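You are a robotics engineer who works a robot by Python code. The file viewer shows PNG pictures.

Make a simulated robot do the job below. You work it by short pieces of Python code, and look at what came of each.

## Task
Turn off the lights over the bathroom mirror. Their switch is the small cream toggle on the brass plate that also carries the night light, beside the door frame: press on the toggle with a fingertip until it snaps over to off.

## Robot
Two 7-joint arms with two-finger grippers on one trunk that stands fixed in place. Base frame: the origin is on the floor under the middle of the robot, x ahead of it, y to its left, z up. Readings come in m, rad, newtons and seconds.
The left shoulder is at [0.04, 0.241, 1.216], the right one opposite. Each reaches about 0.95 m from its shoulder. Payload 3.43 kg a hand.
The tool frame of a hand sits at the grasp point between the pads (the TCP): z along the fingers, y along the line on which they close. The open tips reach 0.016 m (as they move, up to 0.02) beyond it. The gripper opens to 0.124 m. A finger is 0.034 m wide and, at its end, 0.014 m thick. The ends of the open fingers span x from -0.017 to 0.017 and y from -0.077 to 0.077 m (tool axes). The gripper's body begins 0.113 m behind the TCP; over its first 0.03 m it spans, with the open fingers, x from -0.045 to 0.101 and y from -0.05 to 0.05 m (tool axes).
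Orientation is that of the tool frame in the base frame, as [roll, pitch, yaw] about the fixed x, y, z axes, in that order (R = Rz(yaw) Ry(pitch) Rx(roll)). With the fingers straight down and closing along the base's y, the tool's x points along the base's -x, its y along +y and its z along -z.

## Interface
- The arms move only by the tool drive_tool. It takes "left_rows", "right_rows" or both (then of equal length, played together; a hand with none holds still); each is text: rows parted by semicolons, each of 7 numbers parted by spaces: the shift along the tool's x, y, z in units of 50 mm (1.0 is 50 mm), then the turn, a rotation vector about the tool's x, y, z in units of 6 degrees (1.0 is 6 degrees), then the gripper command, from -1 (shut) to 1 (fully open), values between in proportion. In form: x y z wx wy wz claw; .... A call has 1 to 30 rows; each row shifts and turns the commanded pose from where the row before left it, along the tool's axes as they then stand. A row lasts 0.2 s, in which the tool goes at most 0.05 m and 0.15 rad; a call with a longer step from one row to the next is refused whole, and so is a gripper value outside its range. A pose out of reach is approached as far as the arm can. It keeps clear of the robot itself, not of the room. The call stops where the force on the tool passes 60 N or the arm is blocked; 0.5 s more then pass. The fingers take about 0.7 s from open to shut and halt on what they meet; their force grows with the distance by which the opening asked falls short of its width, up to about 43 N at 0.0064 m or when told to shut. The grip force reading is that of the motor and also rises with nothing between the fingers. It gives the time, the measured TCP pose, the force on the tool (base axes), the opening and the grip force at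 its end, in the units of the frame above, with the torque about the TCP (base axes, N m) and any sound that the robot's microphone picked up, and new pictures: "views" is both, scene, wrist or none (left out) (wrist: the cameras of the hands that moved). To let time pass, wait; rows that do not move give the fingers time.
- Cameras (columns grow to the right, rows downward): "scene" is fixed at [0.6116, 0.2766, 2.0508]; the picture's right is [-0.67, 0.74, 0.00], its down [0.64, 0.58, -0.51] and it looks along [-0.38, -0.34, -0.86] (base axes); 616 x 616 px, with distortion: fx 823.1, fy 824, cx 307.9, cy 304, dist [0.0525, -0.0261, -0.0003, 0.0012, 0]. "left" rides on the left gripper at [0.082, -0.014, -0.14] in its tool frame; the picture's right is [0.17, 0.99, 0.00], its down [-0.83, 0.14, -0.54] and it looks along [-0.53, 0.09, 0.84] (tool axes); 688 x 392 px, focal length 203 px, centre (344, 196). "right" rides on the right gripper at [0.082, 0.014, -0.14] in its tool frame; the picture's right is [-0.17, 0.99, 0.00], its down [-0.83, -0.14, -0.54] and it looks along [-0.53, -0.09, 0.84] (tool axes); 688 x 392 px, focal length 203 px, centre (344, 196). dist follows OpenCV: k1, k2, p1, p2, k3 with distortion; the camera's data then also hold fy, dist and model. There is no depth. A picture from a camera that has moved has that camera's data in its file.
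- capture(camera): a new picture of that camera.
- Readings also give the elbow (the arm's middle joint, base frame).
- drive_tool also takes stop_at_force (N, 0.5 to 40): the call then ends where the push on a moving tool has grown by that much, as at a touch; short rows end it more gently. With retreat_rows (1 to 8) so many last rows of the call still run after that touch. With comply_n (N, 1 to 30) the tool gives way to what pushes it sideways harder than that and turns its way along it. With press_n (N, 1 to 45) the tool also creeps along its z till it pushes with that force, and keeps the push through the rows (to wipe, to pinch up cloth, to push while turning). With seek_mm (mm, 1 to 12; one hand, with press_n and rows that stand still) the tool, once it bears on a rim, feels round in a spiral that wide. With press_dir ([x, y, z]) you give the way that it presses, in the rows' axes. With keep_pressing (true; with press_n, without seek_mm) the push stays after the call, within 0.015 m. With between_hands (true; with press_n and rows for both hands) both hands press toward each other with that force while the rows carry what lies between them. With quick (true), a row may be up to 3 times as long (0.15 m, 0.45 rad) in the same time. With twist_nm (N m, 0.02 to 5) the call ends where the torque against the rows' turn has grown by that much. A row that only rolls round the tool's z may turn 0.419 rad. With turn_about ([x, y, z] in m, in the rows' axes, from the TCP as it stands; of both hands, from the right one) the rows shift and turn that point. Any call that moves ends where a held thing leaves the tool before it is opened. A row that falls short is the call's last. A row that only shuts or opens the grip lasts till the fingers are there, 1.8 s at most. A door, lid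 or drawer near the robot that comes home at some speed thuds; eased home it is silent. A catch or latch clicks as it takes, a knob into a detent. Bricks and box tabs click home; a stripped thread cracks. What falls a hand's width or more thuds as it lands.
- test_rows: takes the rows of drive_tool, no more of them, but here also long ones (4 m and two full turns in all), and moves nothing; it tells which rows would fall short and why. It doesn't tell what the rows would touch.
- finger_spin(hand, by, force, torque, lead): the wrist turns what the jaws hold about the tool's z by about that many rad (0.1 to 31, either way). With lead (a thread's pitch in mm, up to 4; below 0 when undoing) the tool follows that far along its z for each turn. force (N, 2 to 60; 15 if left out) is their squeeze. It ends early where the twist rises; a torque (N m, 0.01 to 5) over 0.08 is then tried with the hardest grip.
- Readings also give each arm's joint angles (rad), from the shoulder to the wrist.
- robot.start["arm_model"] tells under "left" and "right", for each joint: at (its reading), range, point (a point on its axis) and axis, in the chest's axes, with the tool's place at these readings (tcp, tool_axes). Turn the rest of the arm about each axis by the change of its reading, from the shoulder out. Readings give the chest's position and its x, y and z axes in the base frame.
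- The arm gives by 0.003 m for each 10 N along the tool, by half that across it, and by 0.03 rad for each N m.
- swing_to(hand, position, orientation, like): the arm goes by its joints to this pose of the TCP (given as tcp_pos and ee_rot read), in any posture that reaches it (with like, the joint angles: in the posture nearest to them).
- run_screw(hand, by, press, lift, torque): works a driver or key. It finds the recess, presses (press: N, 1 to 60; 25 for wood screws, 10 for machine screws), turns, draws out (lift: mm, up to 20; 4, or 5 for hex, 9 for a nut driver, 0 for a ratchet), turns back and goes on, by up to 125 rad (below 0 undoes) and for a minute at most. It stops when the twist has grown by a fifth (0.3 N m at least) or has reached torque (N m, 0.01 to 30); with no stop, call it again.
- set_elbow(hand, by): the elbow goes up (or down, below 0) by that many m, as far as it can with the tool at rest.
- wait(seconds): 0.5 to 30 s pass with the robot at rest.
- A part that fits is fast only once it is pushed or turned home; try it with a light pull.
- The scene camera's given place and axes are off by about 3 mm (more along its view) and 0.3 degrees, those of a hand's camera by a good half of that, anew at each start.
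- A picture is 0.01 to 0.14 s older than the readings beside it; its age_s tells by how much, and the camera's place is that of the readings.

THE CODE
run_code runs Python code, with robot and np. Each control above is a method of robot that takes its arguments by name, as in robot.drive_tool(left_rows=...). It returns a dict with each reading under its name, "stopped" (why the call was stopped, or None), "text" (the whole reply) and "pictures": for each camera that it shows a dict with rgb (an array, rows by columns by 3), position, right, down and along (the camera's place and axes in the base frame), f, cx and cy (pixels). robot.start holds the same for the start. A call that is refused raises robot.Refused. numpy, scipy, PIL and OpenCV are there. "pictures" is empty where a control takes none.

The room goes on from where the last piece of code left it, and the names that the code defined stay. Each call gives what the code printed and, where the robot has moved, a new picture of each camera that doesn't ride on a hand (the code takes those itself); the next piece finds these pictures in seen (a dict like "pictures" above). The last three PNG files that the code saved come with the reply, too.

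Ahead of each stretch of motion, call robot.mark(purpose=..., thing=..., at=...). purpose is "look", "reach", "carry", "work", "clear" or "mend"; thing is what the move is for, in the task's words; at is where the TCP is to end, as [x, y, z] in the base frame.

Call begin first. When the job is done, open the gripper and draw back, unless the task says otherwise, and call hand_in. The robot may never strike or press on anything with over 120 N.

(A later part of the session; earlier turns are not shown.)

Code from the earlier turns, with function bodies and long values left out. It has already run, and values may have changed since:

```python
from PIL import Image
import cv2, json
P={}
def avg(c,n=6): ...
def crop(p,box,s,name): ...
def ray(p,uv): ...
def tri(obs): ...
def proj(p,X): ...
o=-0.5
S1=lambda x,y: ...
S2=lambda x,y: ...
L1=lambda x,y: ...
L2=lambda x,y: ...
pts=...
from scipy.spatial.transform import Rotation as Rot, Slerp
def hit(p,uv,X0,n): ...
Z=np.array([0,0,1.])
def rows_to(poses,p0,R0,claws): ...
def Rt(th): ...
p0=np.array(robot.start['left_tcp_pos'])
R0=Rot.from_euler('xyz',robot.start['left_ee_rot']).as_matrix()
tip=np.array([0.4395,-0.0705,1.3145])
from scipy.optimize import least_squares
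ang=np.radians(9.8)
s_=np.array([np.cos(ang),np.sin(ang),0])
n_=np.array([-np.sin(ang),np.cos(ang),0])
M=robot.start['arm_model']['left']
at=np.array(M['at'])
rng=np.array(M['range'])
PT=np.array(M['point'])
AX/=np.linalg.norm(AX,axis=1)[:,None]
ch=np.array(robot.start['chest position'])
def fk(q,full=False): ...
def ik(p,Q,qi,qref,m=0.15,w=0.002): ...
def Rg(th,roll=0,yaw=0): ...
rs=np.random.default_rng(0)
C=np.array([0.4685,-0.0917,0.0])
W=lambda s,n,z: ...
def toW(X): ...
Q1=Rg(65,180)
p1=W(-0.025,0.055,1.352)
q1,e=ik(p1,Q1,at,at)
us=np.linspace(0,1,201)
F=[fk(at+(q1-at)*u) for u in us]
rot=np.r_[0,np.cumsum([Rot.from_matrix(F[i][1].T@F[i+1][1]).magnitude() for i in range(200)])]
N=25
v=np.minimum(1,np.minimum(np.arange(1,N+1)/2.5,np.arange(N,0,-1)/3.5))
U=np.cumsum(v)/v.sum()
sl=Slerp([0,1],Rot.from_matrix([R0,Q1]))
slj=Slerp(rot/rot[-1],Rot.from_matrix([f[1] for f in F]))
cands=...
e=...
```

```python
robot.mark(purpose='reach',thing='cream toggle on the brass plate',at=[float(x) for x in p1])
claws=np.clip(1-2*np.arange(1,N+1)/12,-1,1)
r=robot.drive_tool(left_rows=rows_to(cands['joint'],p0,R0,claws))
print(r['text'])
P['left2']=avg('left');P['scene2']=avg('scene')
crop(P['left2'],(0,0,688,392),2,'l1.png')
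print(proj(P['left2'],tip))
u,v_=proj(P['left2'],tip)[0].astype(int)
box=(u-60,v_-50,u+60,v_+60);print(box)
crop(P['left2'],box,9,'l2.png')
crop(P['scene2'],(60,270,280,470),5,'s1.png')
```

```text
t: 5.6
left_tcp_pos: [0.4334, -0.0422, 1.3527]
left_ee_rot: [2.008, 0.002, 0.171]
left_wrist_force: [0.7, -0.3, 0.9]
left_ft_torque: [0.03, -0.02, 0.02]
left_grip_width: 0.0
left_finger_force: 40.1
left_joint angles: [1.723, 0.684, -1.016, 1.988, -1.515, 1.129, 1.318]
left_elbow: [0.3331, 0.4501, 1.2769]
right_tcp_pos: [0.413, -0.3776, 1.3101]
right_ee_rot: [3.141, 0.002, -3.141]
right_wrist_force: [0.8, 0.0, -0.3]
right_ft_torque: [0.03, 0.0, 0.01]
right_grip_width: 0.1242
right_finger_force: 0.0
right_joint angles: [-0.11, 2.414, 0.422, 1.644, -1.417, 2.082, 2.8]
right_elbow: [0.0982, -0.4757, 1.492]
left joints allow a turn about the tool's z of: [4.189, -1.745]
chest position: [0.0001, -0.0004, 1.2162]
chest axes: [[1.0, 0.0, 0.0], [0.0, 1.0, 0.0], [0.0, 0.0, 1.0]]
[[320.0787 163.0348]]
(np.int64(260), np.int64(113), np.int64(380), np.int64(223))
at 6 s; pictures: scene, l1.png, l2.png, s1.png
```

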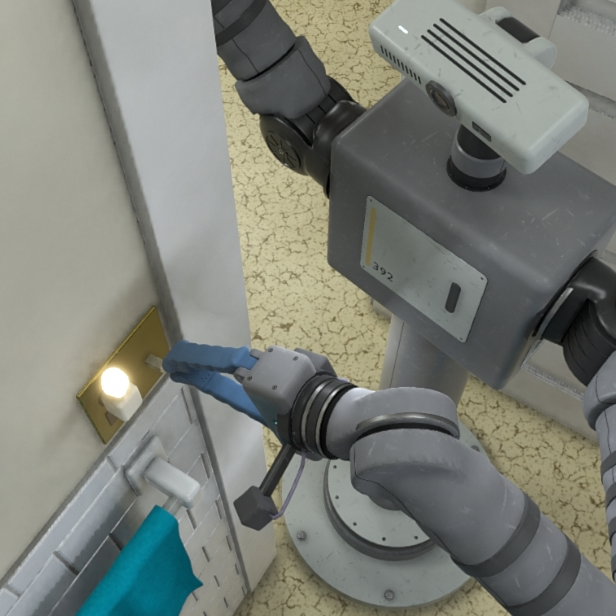

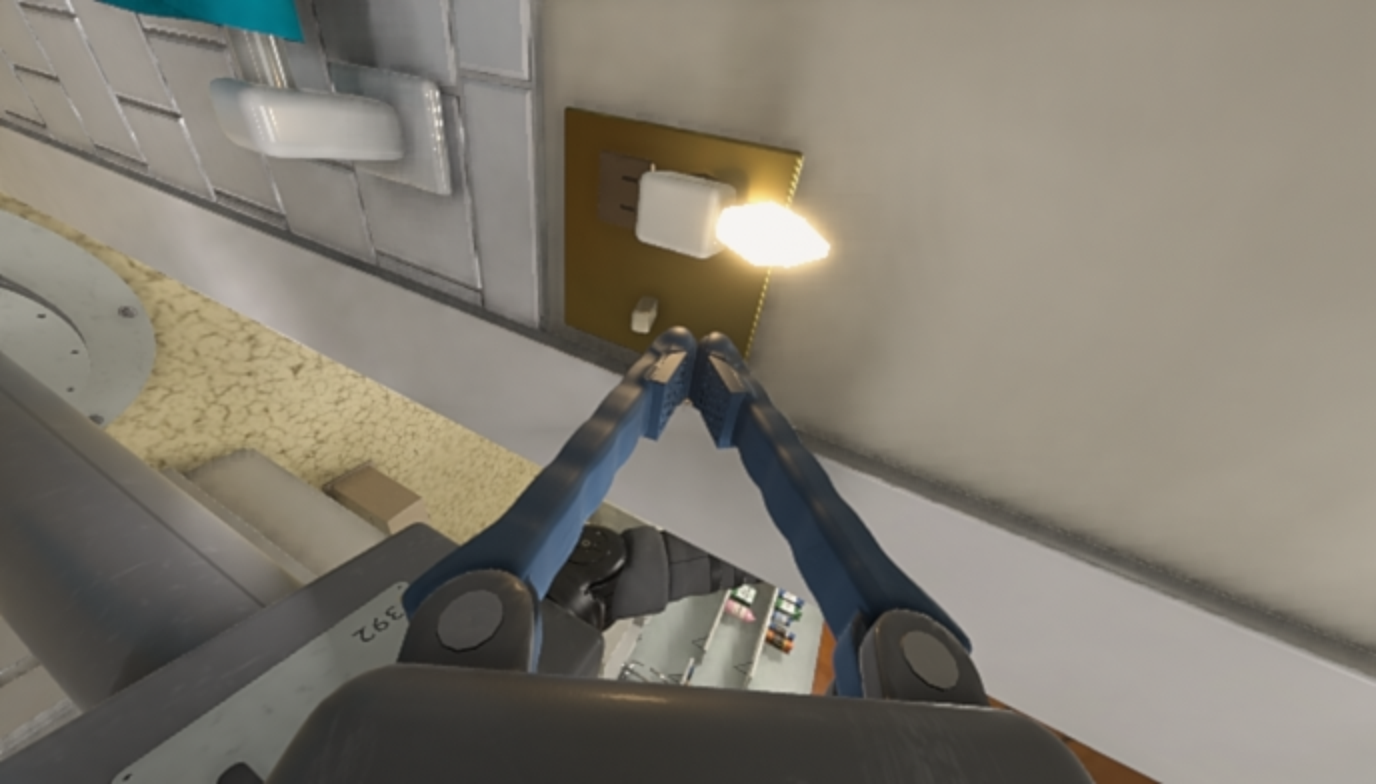

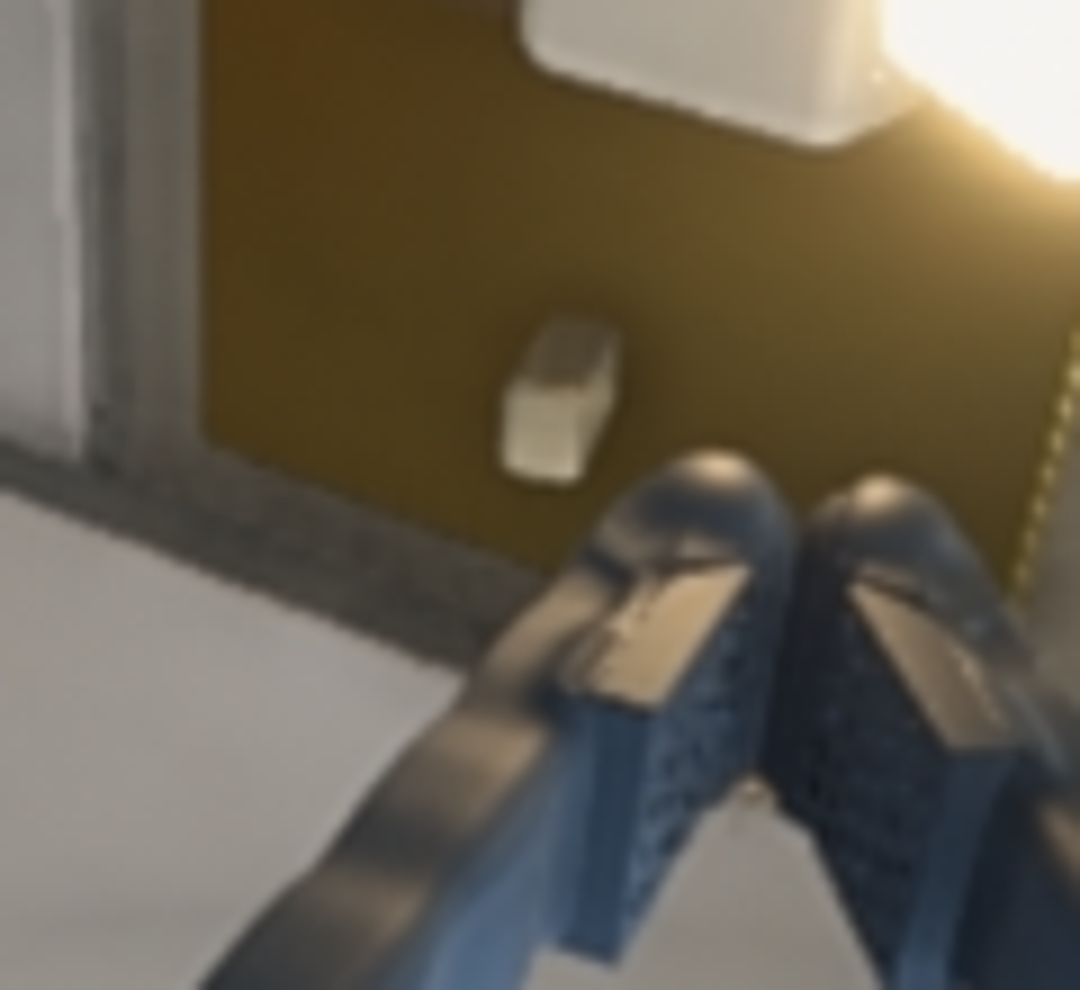

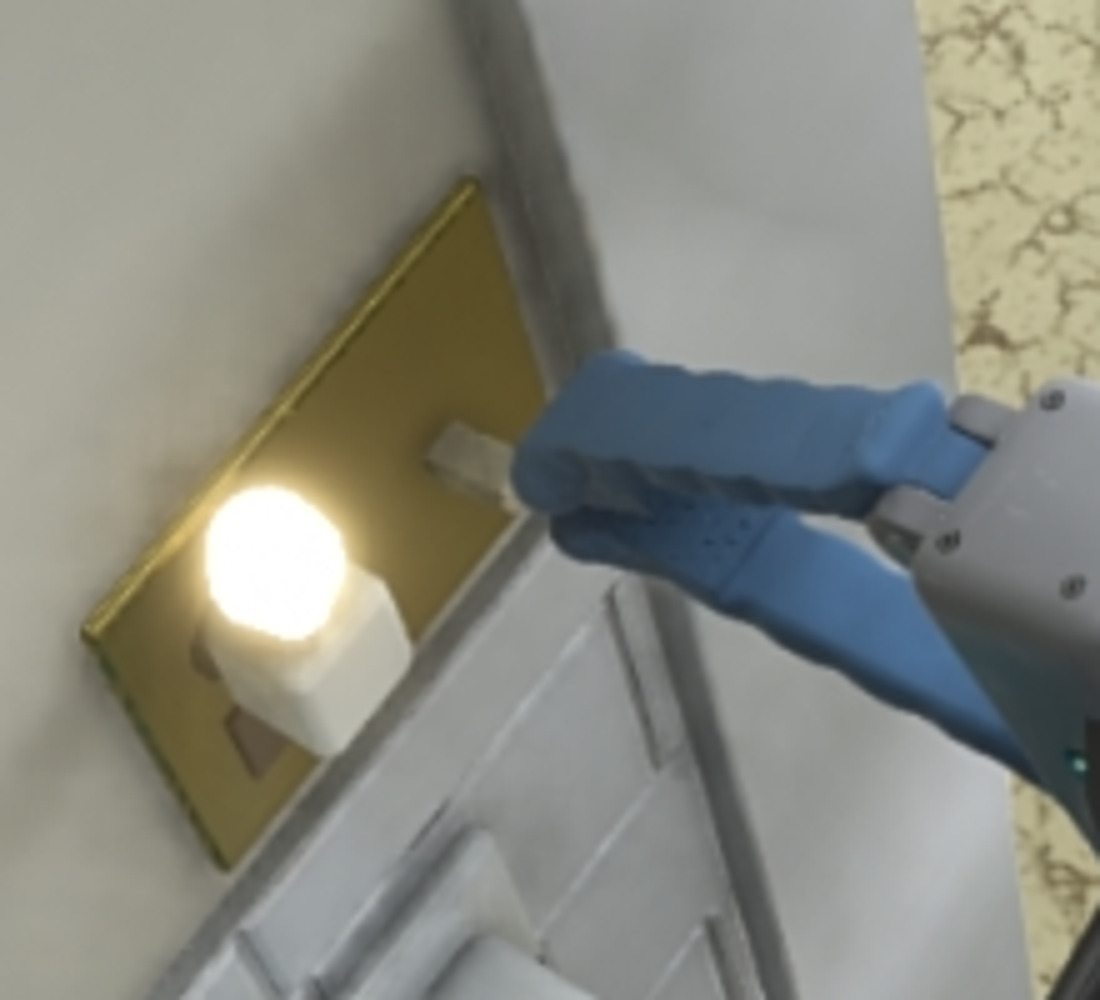

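```python
A1=lambda x,y:(x/2+o,y/2+o)
A2=lambda x,y:(260+x/9+o,113+y/9+o)
S5=lambda x,y:(60+x/5+o,270+y/5+o)
third={'plate top far':A1(800,153),'plate bot far':A1(565,108),'plate bot near':A2(200,443),
'tog base top far':A2(618,322),'tog tip top far':A2(585,392),'tog tip top near':A2(578,487),'tog tip bot near':A2(500,472),'tog tip bot far':A2(508,380)}
for k,a in third.items():
    s,l=pts[k]
    X,e=tri([(P['scene'],s),(P['left'],l),(P['left2'],a)]);X2,e2=tri([(P['left'],l),(P['left2'],a)]);X3,e3=tri([(P['scene'],s),(P['left2'],a)])
    print(k,toW(X),np.array(e),'| hand',toW(X2),round(e2[0],4),'| sc+h2',toW(X3),round(e3[0],4))
pc=np.array(r['left_tcp_pos']);Rc=Rot.from_euler('xyz',r['left_ee_rot']).as_matrix()
print('tcp',toW(pc))
for nm,uv in {'lower c':A2(712,530),'upper c':A2(878,552),'lower end':A2(720,450),'upper end':A2(885,475),'lower out':A2(610,505),'lower out2':A2(560,575),'lower out3':A2(465,675),'lower out4':A2(320,860)}.items():
    print(nm,[Rc.T@(hit(P['left2'],uv,pc+Rc[:,0]*xx,Rc[:,0])-pc) for xx in (0.017,0.013)])
X,e=tri([(P['scene2'],S5(550,480)),(P['left2'],A2(878,552))]);print(Rc.T@(X-pc),e)
for nm,uv in {'upper c':S5(550,482),'upper end':S5(512,475),'lower end':S5(551,530)}.items():
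    print(nm,[Rc.T@(hit(P['scene2'],uv,pc+Rc[:,0]*xx,Rc[:,0])-pc) for xx in (0.017,0.013)])
crop(P['left2'],(305,140,345,180),25,'l2.png')
crop(P['scene2'],(135,330,215,400),13,'s1.png')
```

```text
plate top far [ 0.0568 -0.0013  1.3617] [0.0015 0.0011 0.0005] | hand [ 0.0573 -0.0001  1.3618] 0.0001 | sc+h2 [ 0.0563 -0.0022  1.3615] 0.0009
plate bot far [ 0.056  -0.0001  1.2472] [0.001  0.0011 0.0006] | hand [0.0561 0.0017 1.2485] 0.0006 | sc+h2 [ 0.056  -0.0006  1.2474] 0.0006
plate bot near [-0.0557 -0.      1.2474] [0.0018 0.0009 0.0013] | hand [-0.0549 -0.0001  1.247 ] 0.0006 | sc+h2 [-0.0567 -0.0013  1.2464] 0.0015
tog base top far [-0.0192  0.0028  1.3098] [0.0023 0.0007 0.0017] | hand [-0.0182  0.002   1.3088] 0.0005 | sc+h2 [-0.0198  0.0019  1.3092] 0.0019
tog tip top far [-0.019   0.0237  1.3175] [0.0021 0.0007 0.0014] | hand [-0.0181  0.0228  1.3166] 0.0002 | sc+h2 [-0.0197  0.0229  1.3167] 0.0017
tog tip top near [-0.03    0.0229  1.3164] [0.0009 0.0014 0.0012] | hand [-0.0294  0.0238  1.3168] 0.0012 | sc+h2 [-0.03    0.0223  1.317 ] 0.0008
tog tip bot near [-0.0301  0.0258  1.3088] [0.0014 0.001  0.0012] | hand [-0.0294  0.026   1.3087] 0.0008 | sc+h2 [-0.0306  0.025   1.3086] 0.0012
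tog tip bot far [-0.0192  0.0267  1.3097] [0.0022 0.001  0.0014] | hand [-0.0182  0.0267  1.3092] 0.0005 | sc+h2 [-0.0202  0.0254  1.3088] 0.0017
tcp [-0.0262  0.0548  1.3527]
lower c [array([ 0.017 , -0.0057, -0.0025]), array([ 0.013 , -0.0053,  0.0058])]
upper c [array([ 0.017 ,  0.0083, -0.002 ]), array([0.013 , 0.0096, 0.0064])]
lower end [array([ 0.017 , -0.0053,  0.0141]), array([ 0.013 , -0.0049,  0.0234])]
upper end [array([0.017 , 0.0099, 0.0142]), array([0.013 , 0.0112, 0.0236])]
lower out [array([ 0.017 , -0.0143, -0.0007]), array([ 0.013 , -0.0144,  0.0077])]
lower out2 [array([ 0.017 , -0.0172, -0.0144]), array([ 0.013 , -0.0175, -0.0067])]
lower out3 [array([ 0.017 , -0.0222, -0.031 ]), array([ 0.013 , -0.0228, -0.0244])]
lower out4 [array([ 0.017 , -0.0275, -0.0537]), array([ 0.013 , -0.0285, -0.0485])]
[0.0123 0.0092 0.0041] [0.001640692927602271, 0.0016406929276023634]
upper c [array([ 0.017 ,  0.0226, -0.0118]), array([ 0.013 ,  0.0134, -0.0016])]
upper end [array([0.017 , 0.0196, 0.0009]), array([0.013 , 0.0102, 0.0113])]
lower end [array([0.017 , 0.0018, 0.0026]), array([ 0.013 , -0.0078,  0.0132])]
at 6 s; pictures: l2.png, s1.png
```

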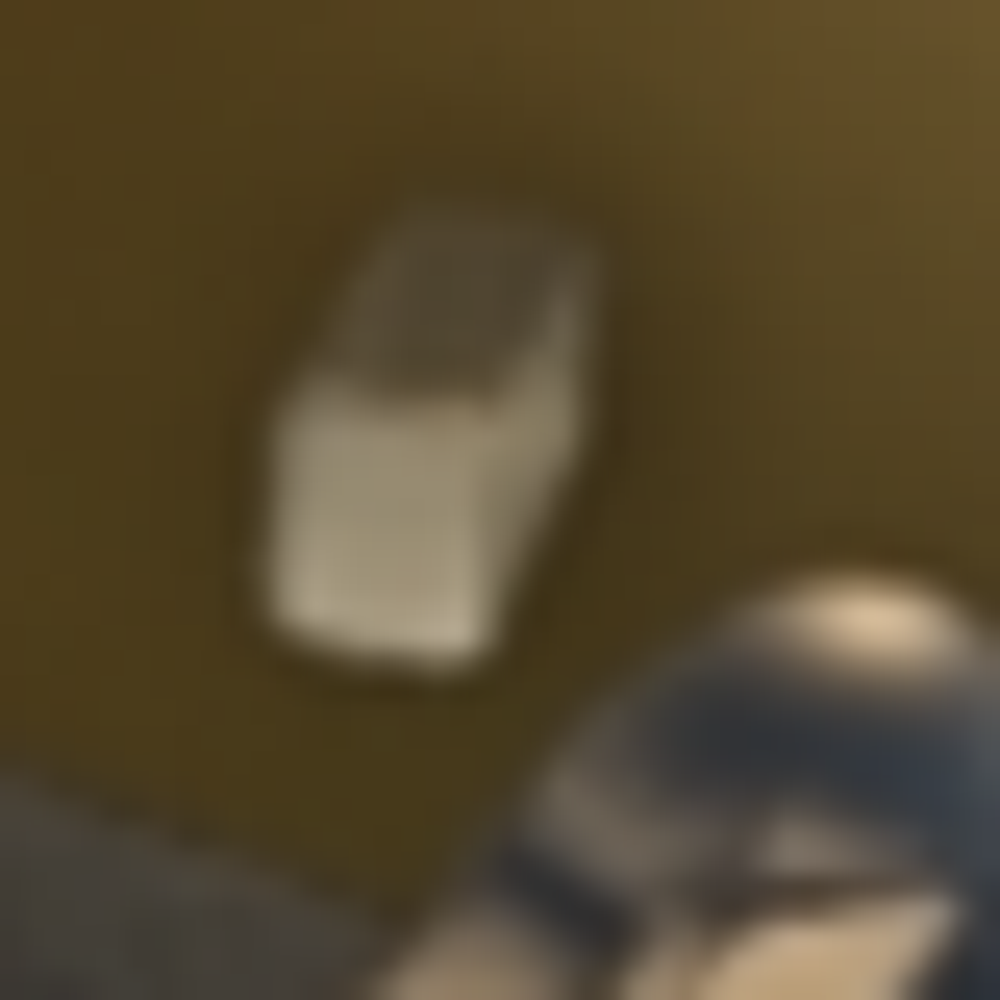

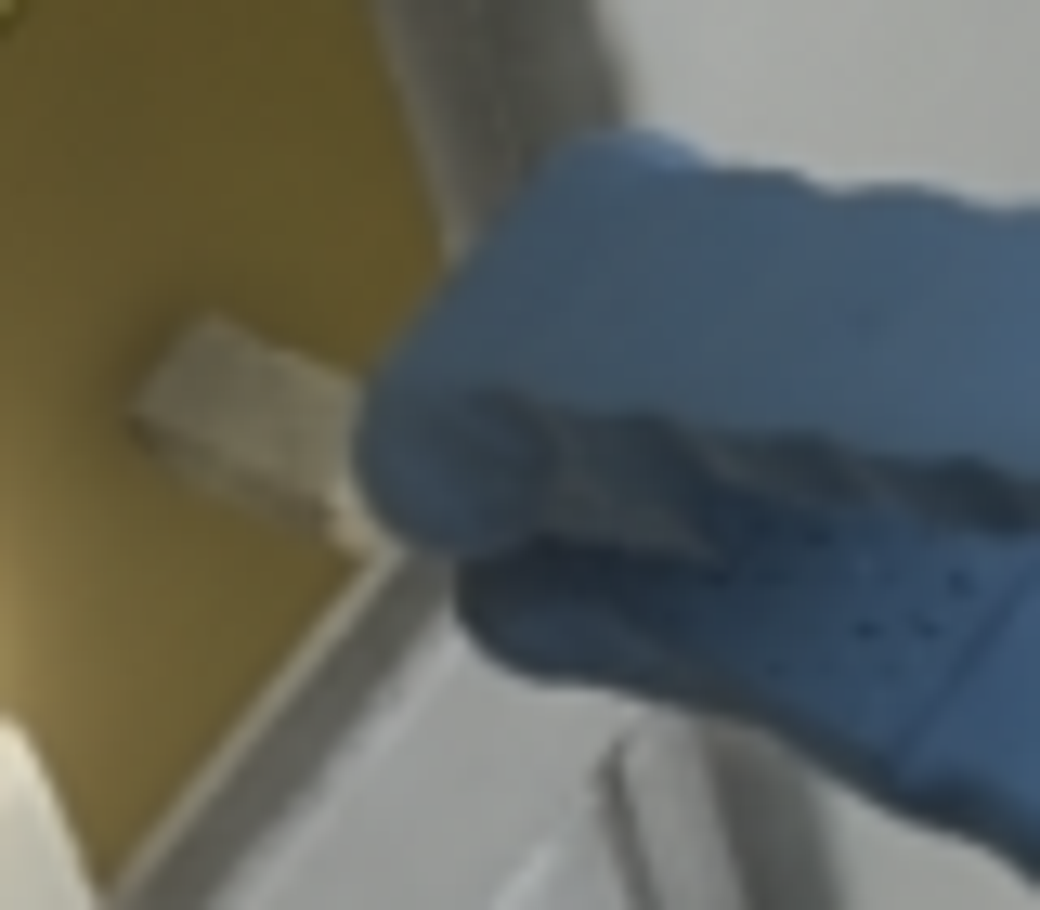

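```python
wp=[W(-0.0257,0.044,1.3510),W(-0.0252,0.034,1.3480),W(-0.025,0.0278,1.3440),W(-0.025,0.0255,1.3390),W(-0.025,0.0255,1.3345),W(-0.025,0.0255,1.331),W(-0.025,0.0255,1.328),W(-0.025,0.0255,1.325),W(-0.025,0.0255,1.3225)]
robot.mark(purpose='work',thing='cream toggle on the brass plate',at=[float(x) for x in wp[-1]])
r=robot.drive_tool(left_rows=rows_to([(w,Rc) for w in wp],pc,Rc,[-1]*len(wp)),stop_at_force=10)
print(r['text']);print(r['stopped'],toW(r['left_tcp_pos']))
P['left3']=avg('left');P['scene3']=avg('scene')
crop(P['left3'],(0,0,688,392),2,'l1.png')
crop(P['left3'],(270,120,390,230),9,'l2.png')
crop(P['scene3'],(60,270,280,470),5,'s1.png')
```

```text
t: 8.5
left_tcp_pos: [0.4398, -0.0691, 1.3224]
left_ee_rot: [2.008, 0.002, 0.171]
left_wrist_force: [-0.7, 1.4, 1.0]
left_ft_torque: [0.01, 0.05, -0.02]
left_grip_width: 0.0
left_finger_force: 40.3
left_joint angles: [1.684, 0.637, -1.065, 2.005, -1.588, 1.063, 1.372]
left_elbow: [0.3473, 0.4363, 1.2649]
right_tcp_pos: [0.4129, -0.3774, 1.3101]
right_ee_rot: [3.141, 0.002, -3.141]
right_wrist_force: [0.9, 0.8, 0.2]
right_ft_torque: [0.01, -0.02, 0.02]
right_grip_width: 0.1242
right_finger_force: 0.1
right_joint angles: [-0.11, 2.414, 0.422, 1.644, -1.417, 2.082, 2.8]
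right_elbow: [0.0982, -0.4757, 1.492]
left joints allow a turn about the tool's z of: [4.363, -1.571]
chest position: [-0.0, -0.0002, 1.2162]
chest axes: [[1.0, 0.0001, 0.0001], [-0.0001, 1.0, -0.0001], [-0.0001, 0.0001, 1.0]]
None [-0.0244  0.0272  1.3224]
at 9 s; pictures: scene, l1.png, l2.png, s1.png
```

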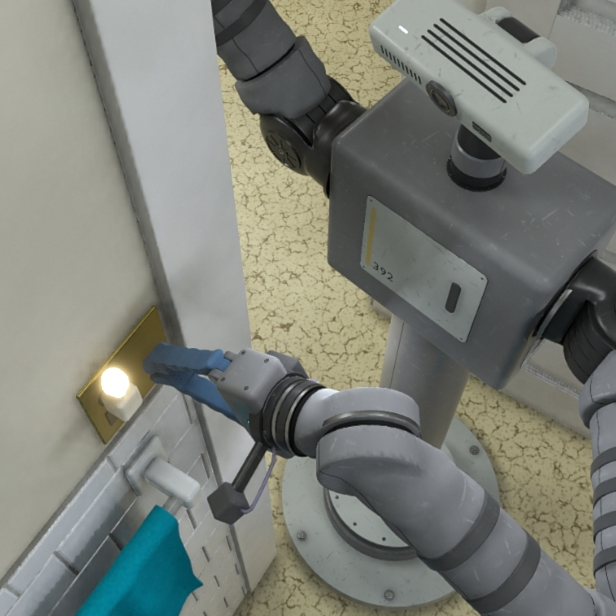

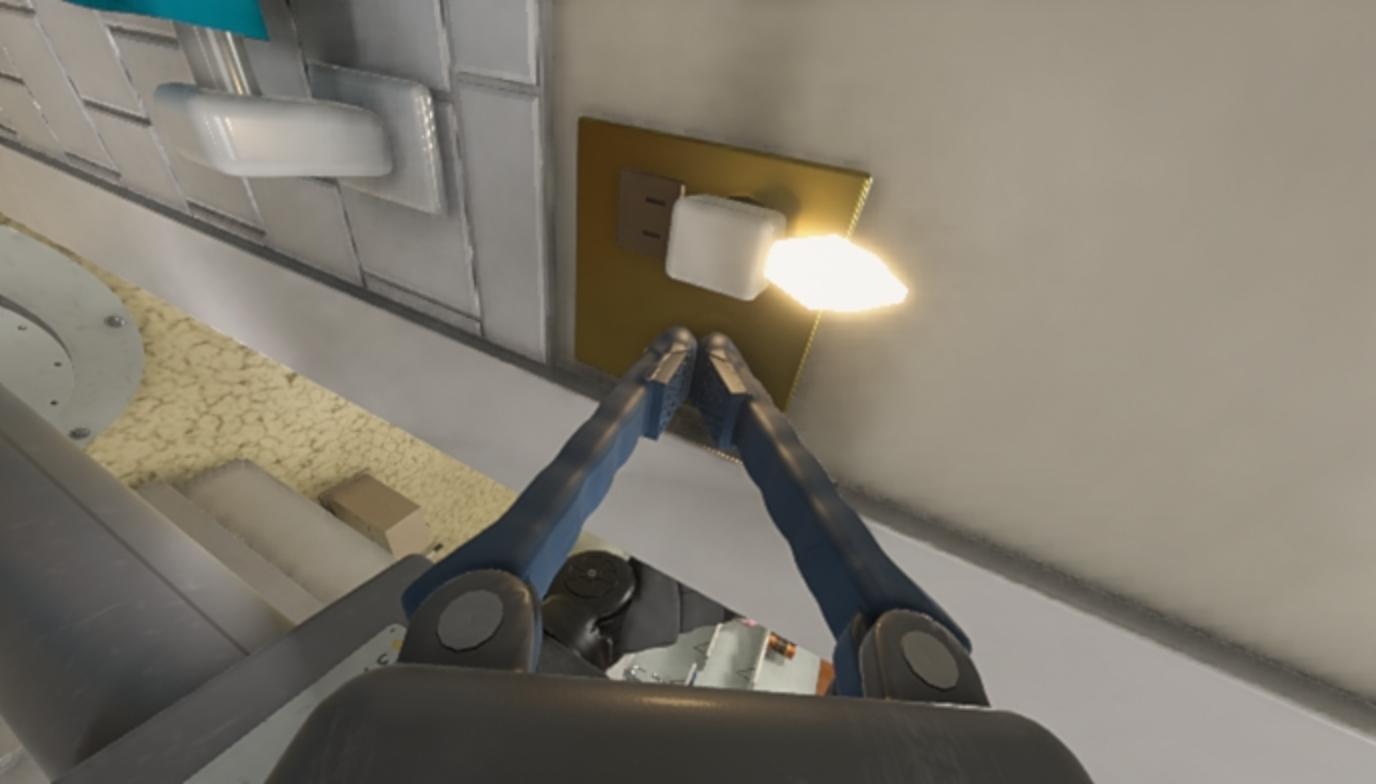

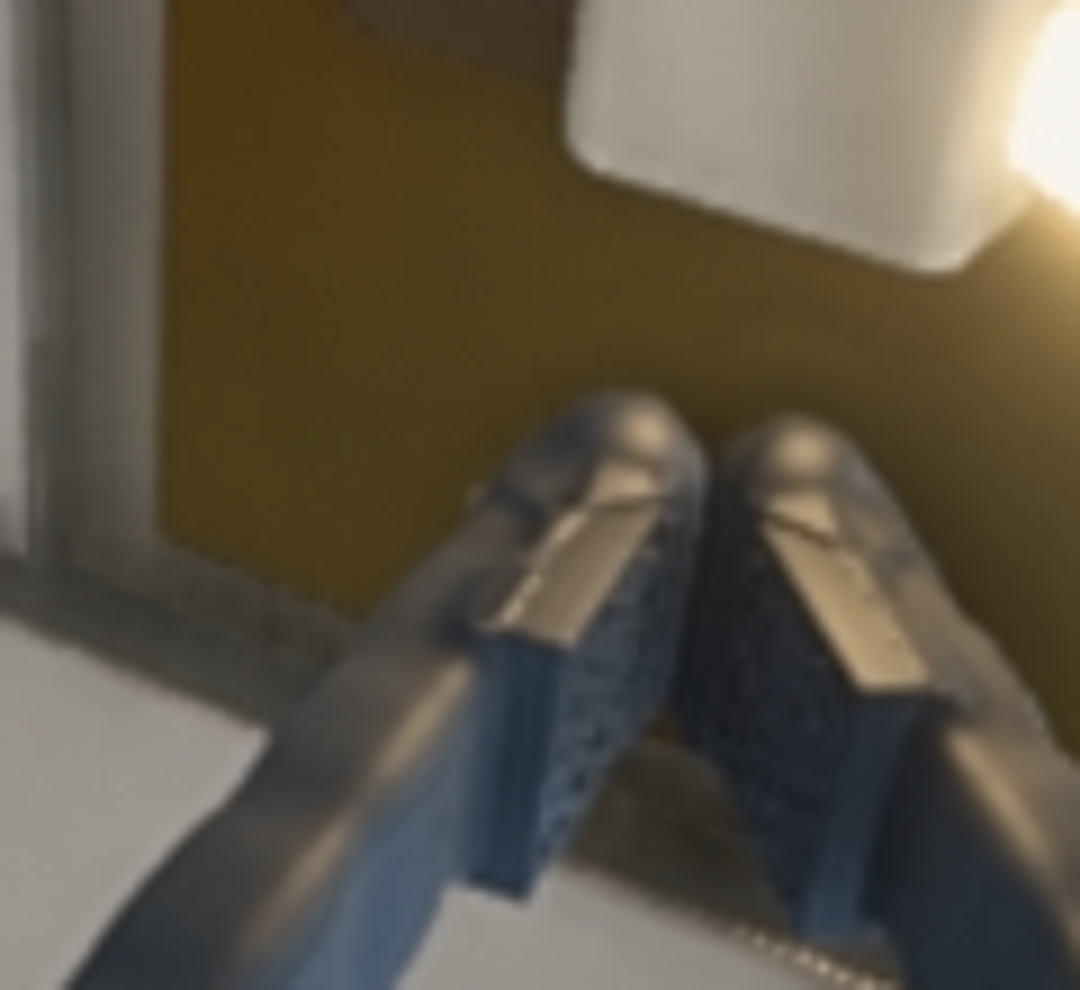

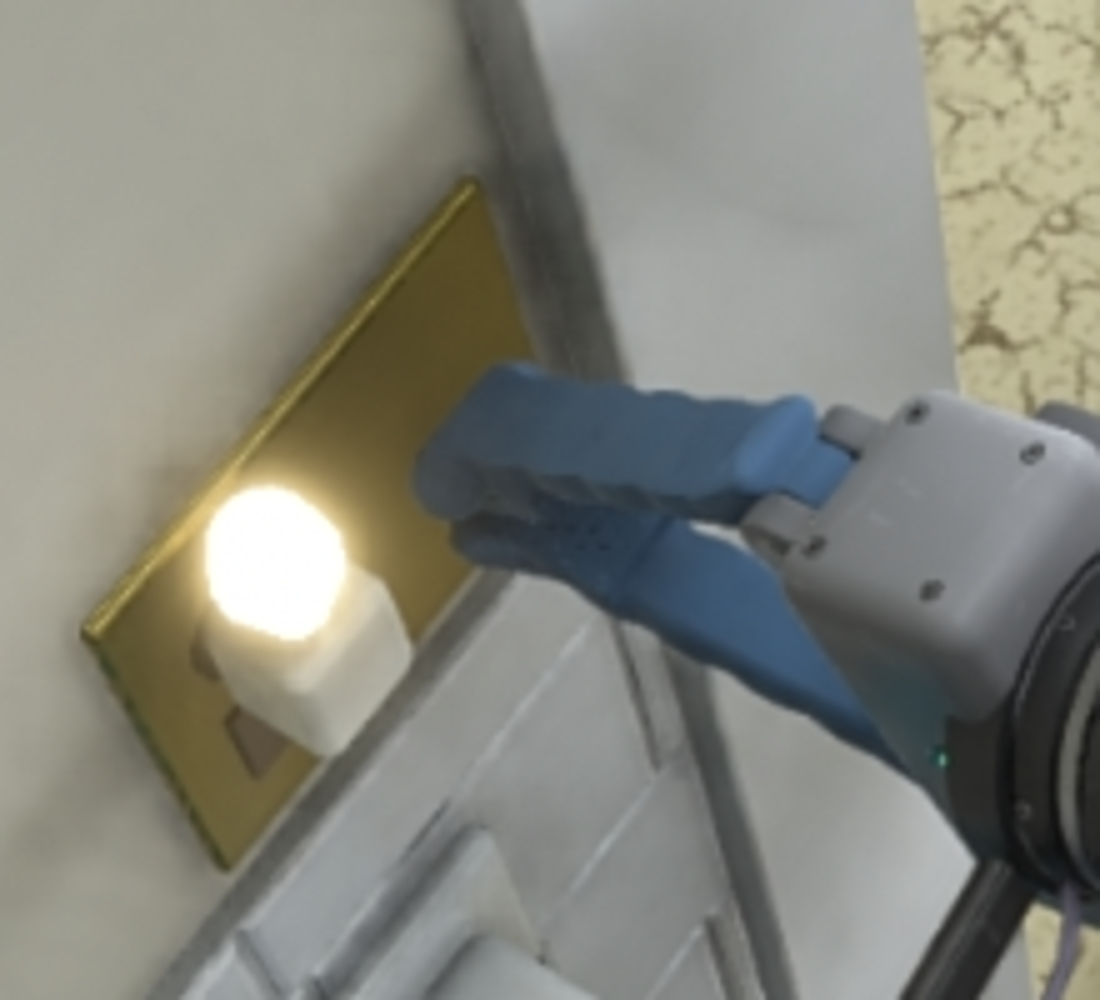

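```python
def tog(a,piv=(0.0,1.3042),a0=20):
    # rotate measured corners about pivot
    c=np.array([[0.0233,1.3168],[0.0263,1.3090],[0.0015,1.3000],[-0.0015,1.3078]])-piv
    d=np.radians(a-a0);Rm=np.array([[np.cos(d),-np.sin(d)],[np.sin(d),np.cos(d)]])
    c=c@Rm.T+piv
    return np.array([W(s,n,z) for s in(-0.0182,-0.0294) for n,z in c])
def overlay(p,box,sc,angs,name):
    im=np.array(Image.fromarray(p['rgb']).crop(box).resize(((box[2]-box[0])*sc,(box[3]-box[1])*sc),Image.BICUBIC))
    im=(255*(im/255.)**0.7).astype(np.uint8)
    for a,col in angs:
        uv=(proj(p,tog(a))+0.5-np.array(box[:2]))*sc
        for i,j in [(0,1),(1,2),(2,3),(3,0),(0,4),(1,5),(4,5)]:
            cv2.line(im,tuple(int(x) for x in uv[i]),tuple(int(x) for x in uv[j]),col,1,cv2.LINE_AA)
    Image.fromarray(im).save(name)
overlay(P['left3'],(300,150,360,205),18,[(20,(255,0,0)),(0,(0,255,0)),(-20,(0,255,255))],'l2.png')
overlay(P['left2'],(300,135,360,190),18,[(20,(255,0,0))],'l1.png')
overlay(P['scene3'],(130,335,200,400),15,[(20,(255,0,0)),(0,(0,255,0)),(-20,(0,255,255))],'s1.png')
for k in ['scene','scene2','scene3']: print(k,P[k]['rgb'][20:200,5:60].mean((0,1)),P[k]['rgb'][560:610,100:170].mean((0,1)),P[k]['rgb'][190:260,250:310].mean((0,1)))
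fs=[robot.capture(camera='left') for _ in range(3)]
print(fs[0]['text'])
```

```text
scene [141.5998 140.5896 127.4348] [  7.0811 108.404  126.4949] [188.1679 181.765  146.321 ]
scene2 [167.1404 167.6668 155.5206] [  7.1106 107.47   125.1934] [188.1802 181.7602 146.3493]
scene3 [167.5133 167.9889 155.8291] [  7.1046 106.8254 124.4557] [188.1583 181.7831 146.3364]
taken
at 9 s; pictures: l2.png, l1.png, s1.png
```

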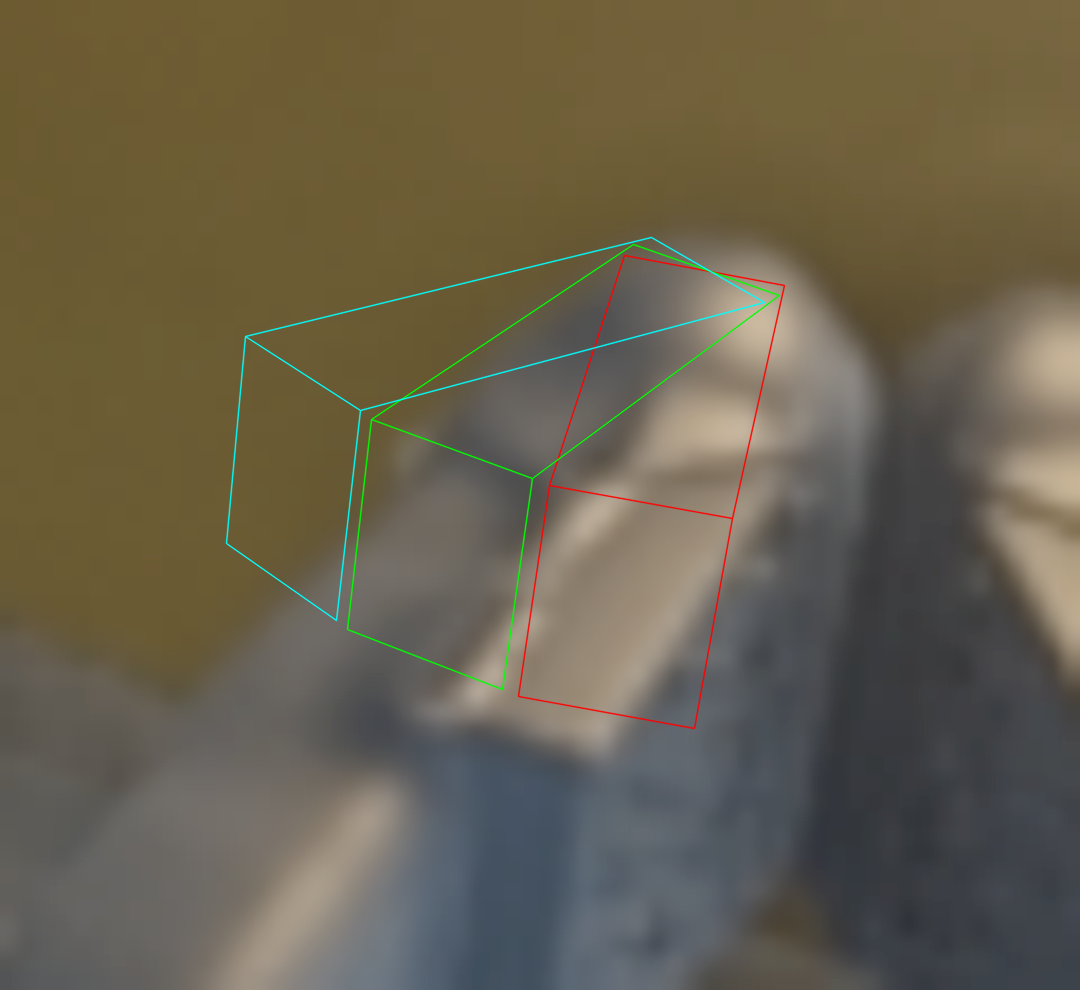

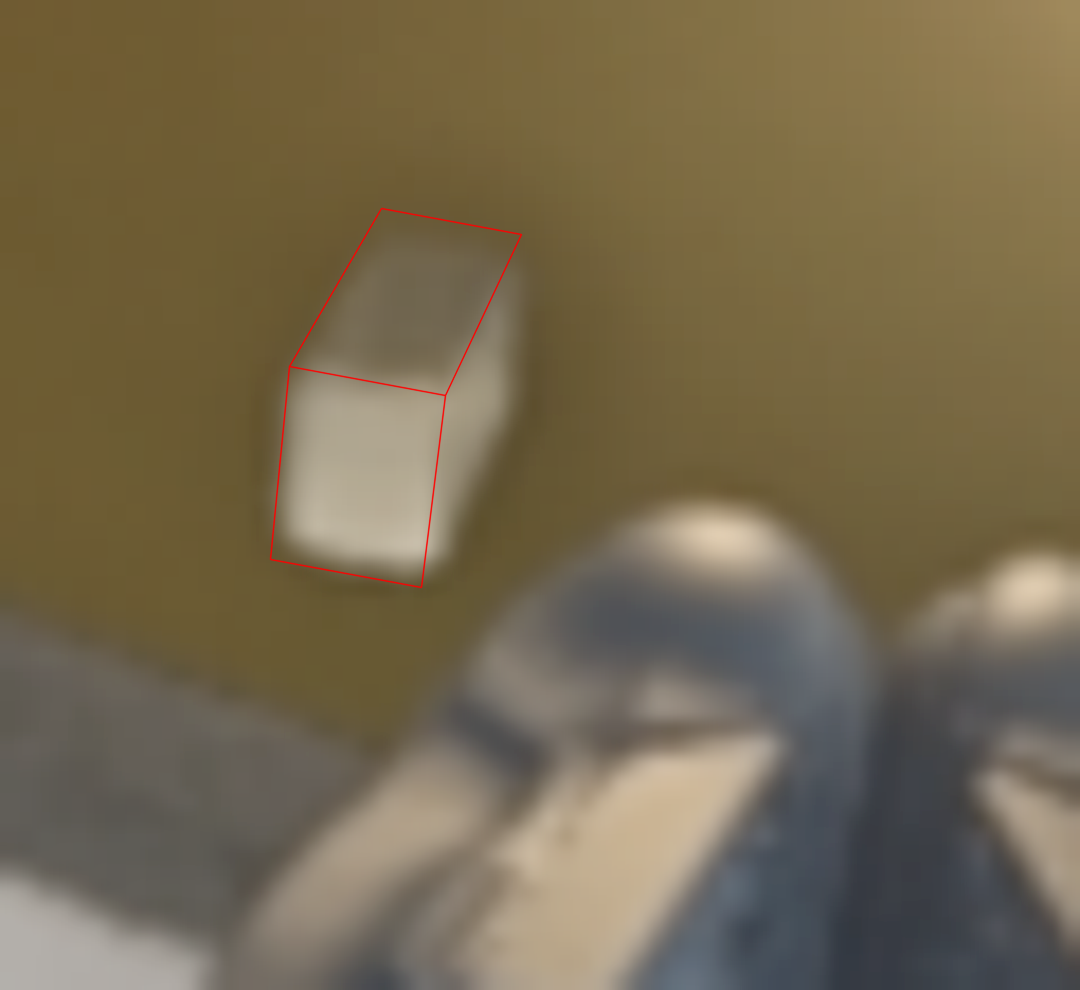

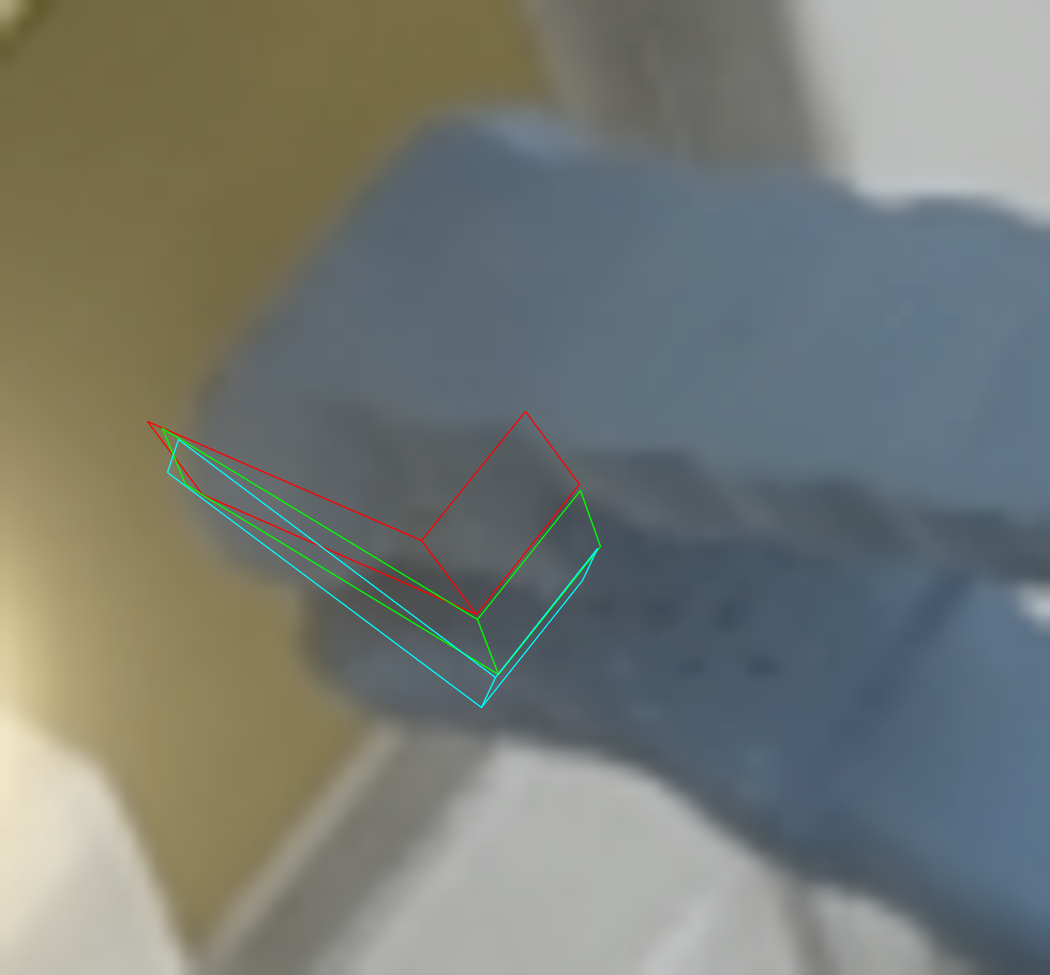

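```python
pc=np.array(r['left_tcp_pos']);Rc=Rot.from_euler('xyz',r['left_ee_rot']).as_matrix()
wp=[pc+(-n_*0.0015-Z*0.008)*k/4 for k in range(1,5)]
robot.mark(purpose='work',thing='cream toggle on the brass plate',at=[float(x) for x in wp[-1]])
r=robot.drive_tool(left_rows=rows_to([(w,Rc) for w in wp],pc,Rc,[-1]*len(wp)),stop_at_force=6)
print(r['text']);print(r['stopped'],toW(r['left_tcp_pos']))
P['left4']=avg('left');P['scene4']=avg('scene')
crop(P['left4'],(0,0,688,392),2,'l1.png')
overlay(P['left4'],(300,150,360,205),18,[(20,(255,0,0)),(0,(0,255,0)),(-20,(0,255,255))],'l2.png')
```

```text
t: 9.8
left_tcp_pos: [0.4409, -0.0692, 1.3146]
left_ee_rot: [2.01, 0.002, 0.172]
left_wrist_force: [-0.4, 6.0, -1.3]
left_ft_torque: [0.1, -0.01, -0.02]
left_grip_width: 0.0
left_finger_force: 40.1
left_joint angles: [1.672, 0.642, -1.072, 2.018, -1.599, 1.054, 1.377]
left_elbow: [0.3442, 0.4401, 1.2616]
right_tcp_pos: [0.4129, -0.3772, 1.3102]
right_ee_rot: [3.141, 0.002, -3.141]
right_wrist_force: [0.3, -0.4, -0.2]
right_ft_torque: [-0.01, 0.01, -0.01]
right_grip_width: 0.1242
right_finger_force: 0.0
right_joint angles: [-0.11, 2.414, 0.422, 1.644, -1.417, 2.082, 2.8]
right_elbow: [0.0982, -0.4757, 1.492]
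left joints allow a turn about the tool's z of: [4.363, -1.571]
chest position: [0.0001, 0.0001, 1.2162]
chest axes: [[1.0, 0.0001, 0.0], [-0.0001, 1.0, -0.0004], [0.0, 0.0004, 1.0]]
heard: click
None [-0.0234  0.0269  1.3146]
at 10 s; pictures: scene, l1.png, l2.png
```

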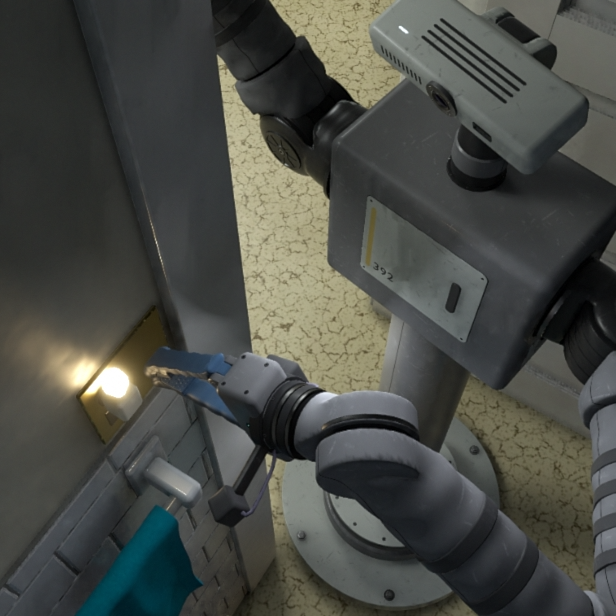

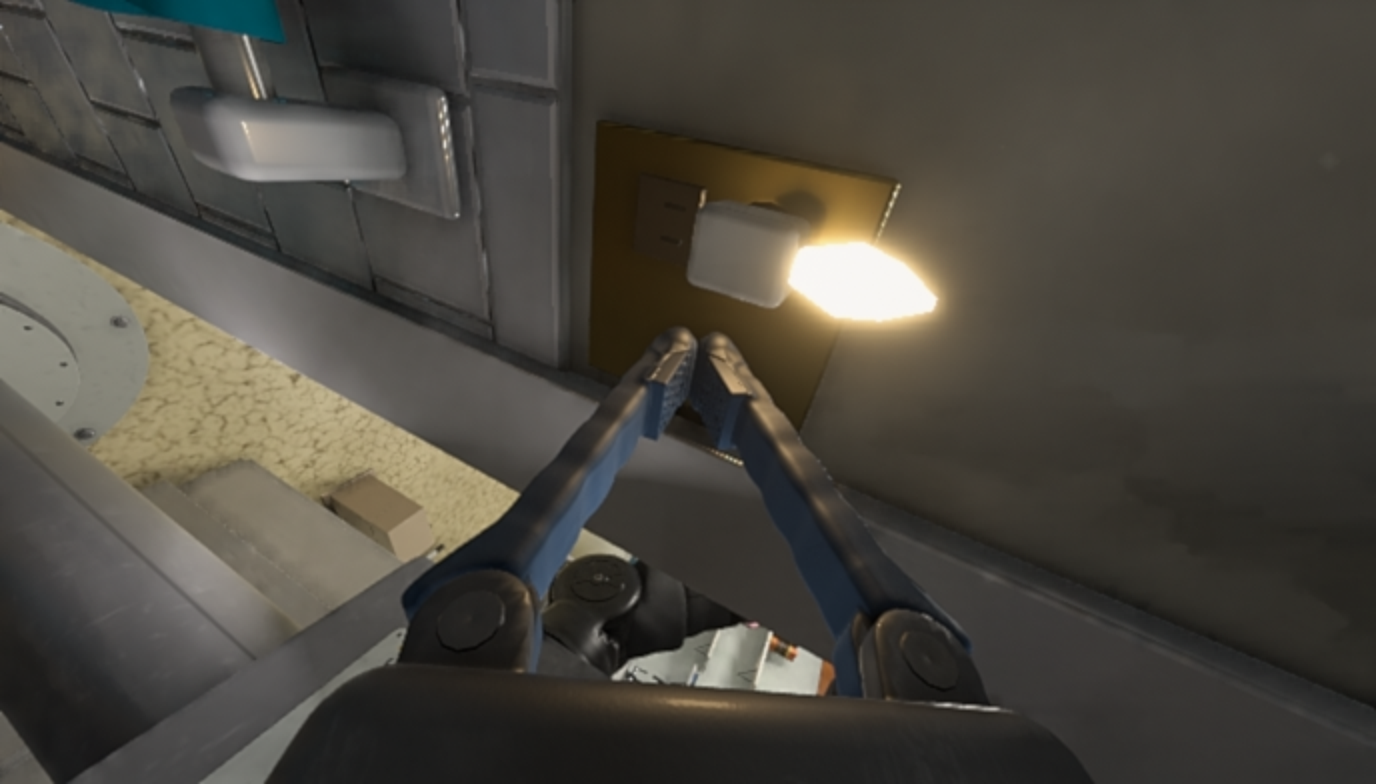

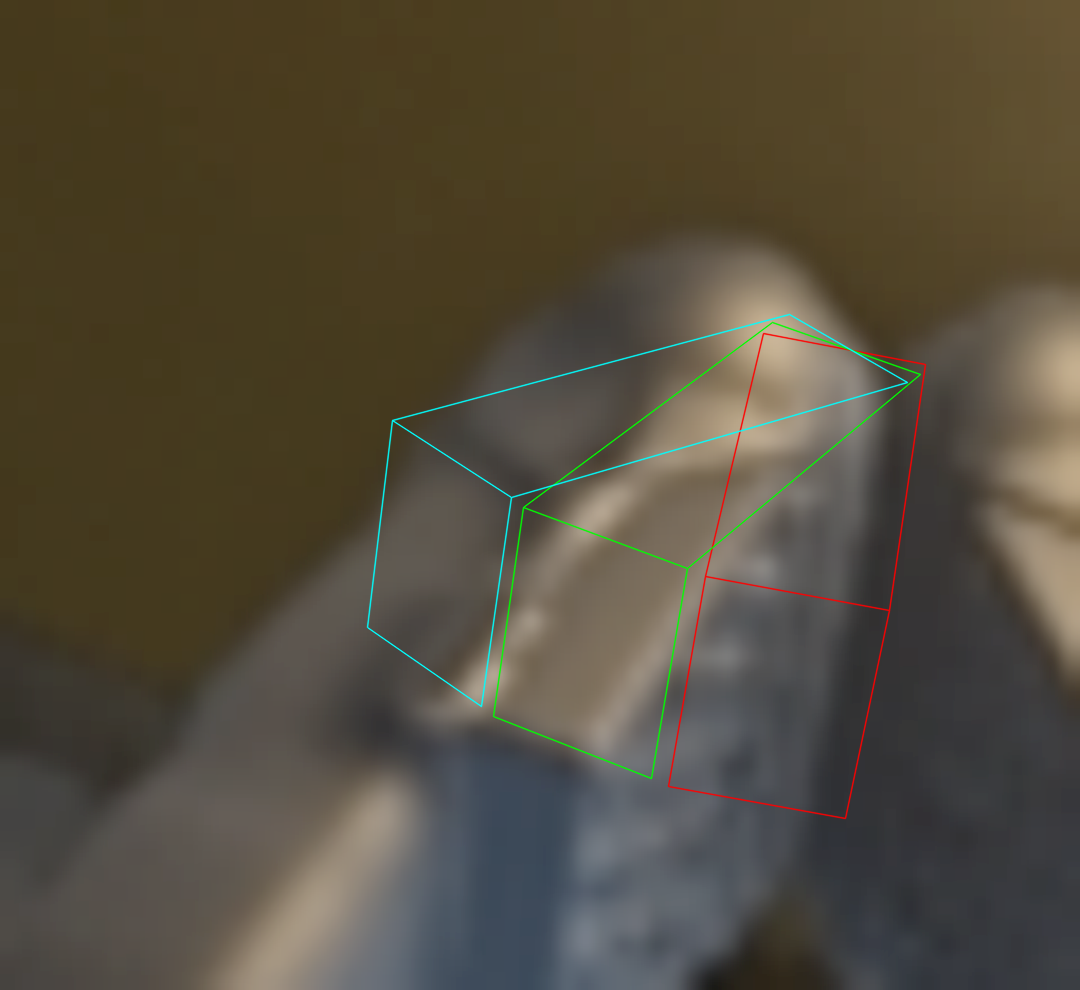

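```python
pc=np.array(r['left_tcp_pos']);Rc=Rot.from_euler('xyz',r['left_ee_rot']).as_matrix()
wp=[pc+n_*a+Z*b for a,b in [(0.008,0.001),(0.024,0.005),(0.046,0.013),(0.068,0.022),(0.086,0.030),(0.098,0.035),(0.104,0.038)]]
robot.mark(purpose='clear',thing='cream toggle on the brass plate',at=[float(x) for x in wp[-1]])
r=robot.drive_tool(left_rows=rows_to([(w,Rc) for w in wp],pc,Rc,[-1,-1,-1,-0.4,0.3,1,1]))
print(r['text']);print(r['stopped'],toW(r['left_tcp_pos']))
P['left5']=avg('left');P['scene5']=avg('scene')
crop(P['left5'],(0,0,688,392),2,'l1.png')
u,v_=[int(x) for x in proj(P['left5'],tip)[0]]
overlay(P['left5'],(u-30,v_-35,u+30,v_+20),18,[(20,(255,0,0)),(-20,(0,255,255))],'l2.png')
crop(P['scene5'],(60,290,240,470),6,'s1.png')
```

```text
t: 11.9
left_tcp_pos: [0.4247, 0.0316, 1.3515]
left_ee_rot: [2.008, 0.001, 0.17]
left_wrist_force: [0.0, 0.0, 0.0]
left_ft_torque: [0.05, 0.03, 0.01]
left_grip_width: 0.124
left_finger_force: 0.0
left_joint angles: [1.667, 0.866, -0.927, 2.033, -1.389, 1.216, 1.164]
left_elbow: [0.2944, 0.5062, 1.2594]
right_tcp_pos: [0.413, -0.3776, 1.3101]
right_ee_rot: [3.141, 0.002, -3.141]
right_wrist_force: [-0.6, 0.1, -0.3]
right_ft_torque: [-0.01, 0.0, -0.01]
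right_grip_width: 0.1242
right_finger_force: 0.2
right_joint angles: [-0.11, 2.414, 0.422, 1.644, -1.417, 2.08, 2.8]
right_elbow: [0.0982, -0.4757, 1.492]
left joints allow a turn about the tool's z of: [4.189, -1.92]
chest position: [0.0001, -0.0004, 1.2162]
chest axes: [[1.0, 0.0, 0.0], [0.0, 1.0, 0.0], [0.0, 0.0, 1.0]]
None [-0.0222  0.129   1.3515]
at 12 s; pictures: scene, l1.png, l2.png, s1.png
```

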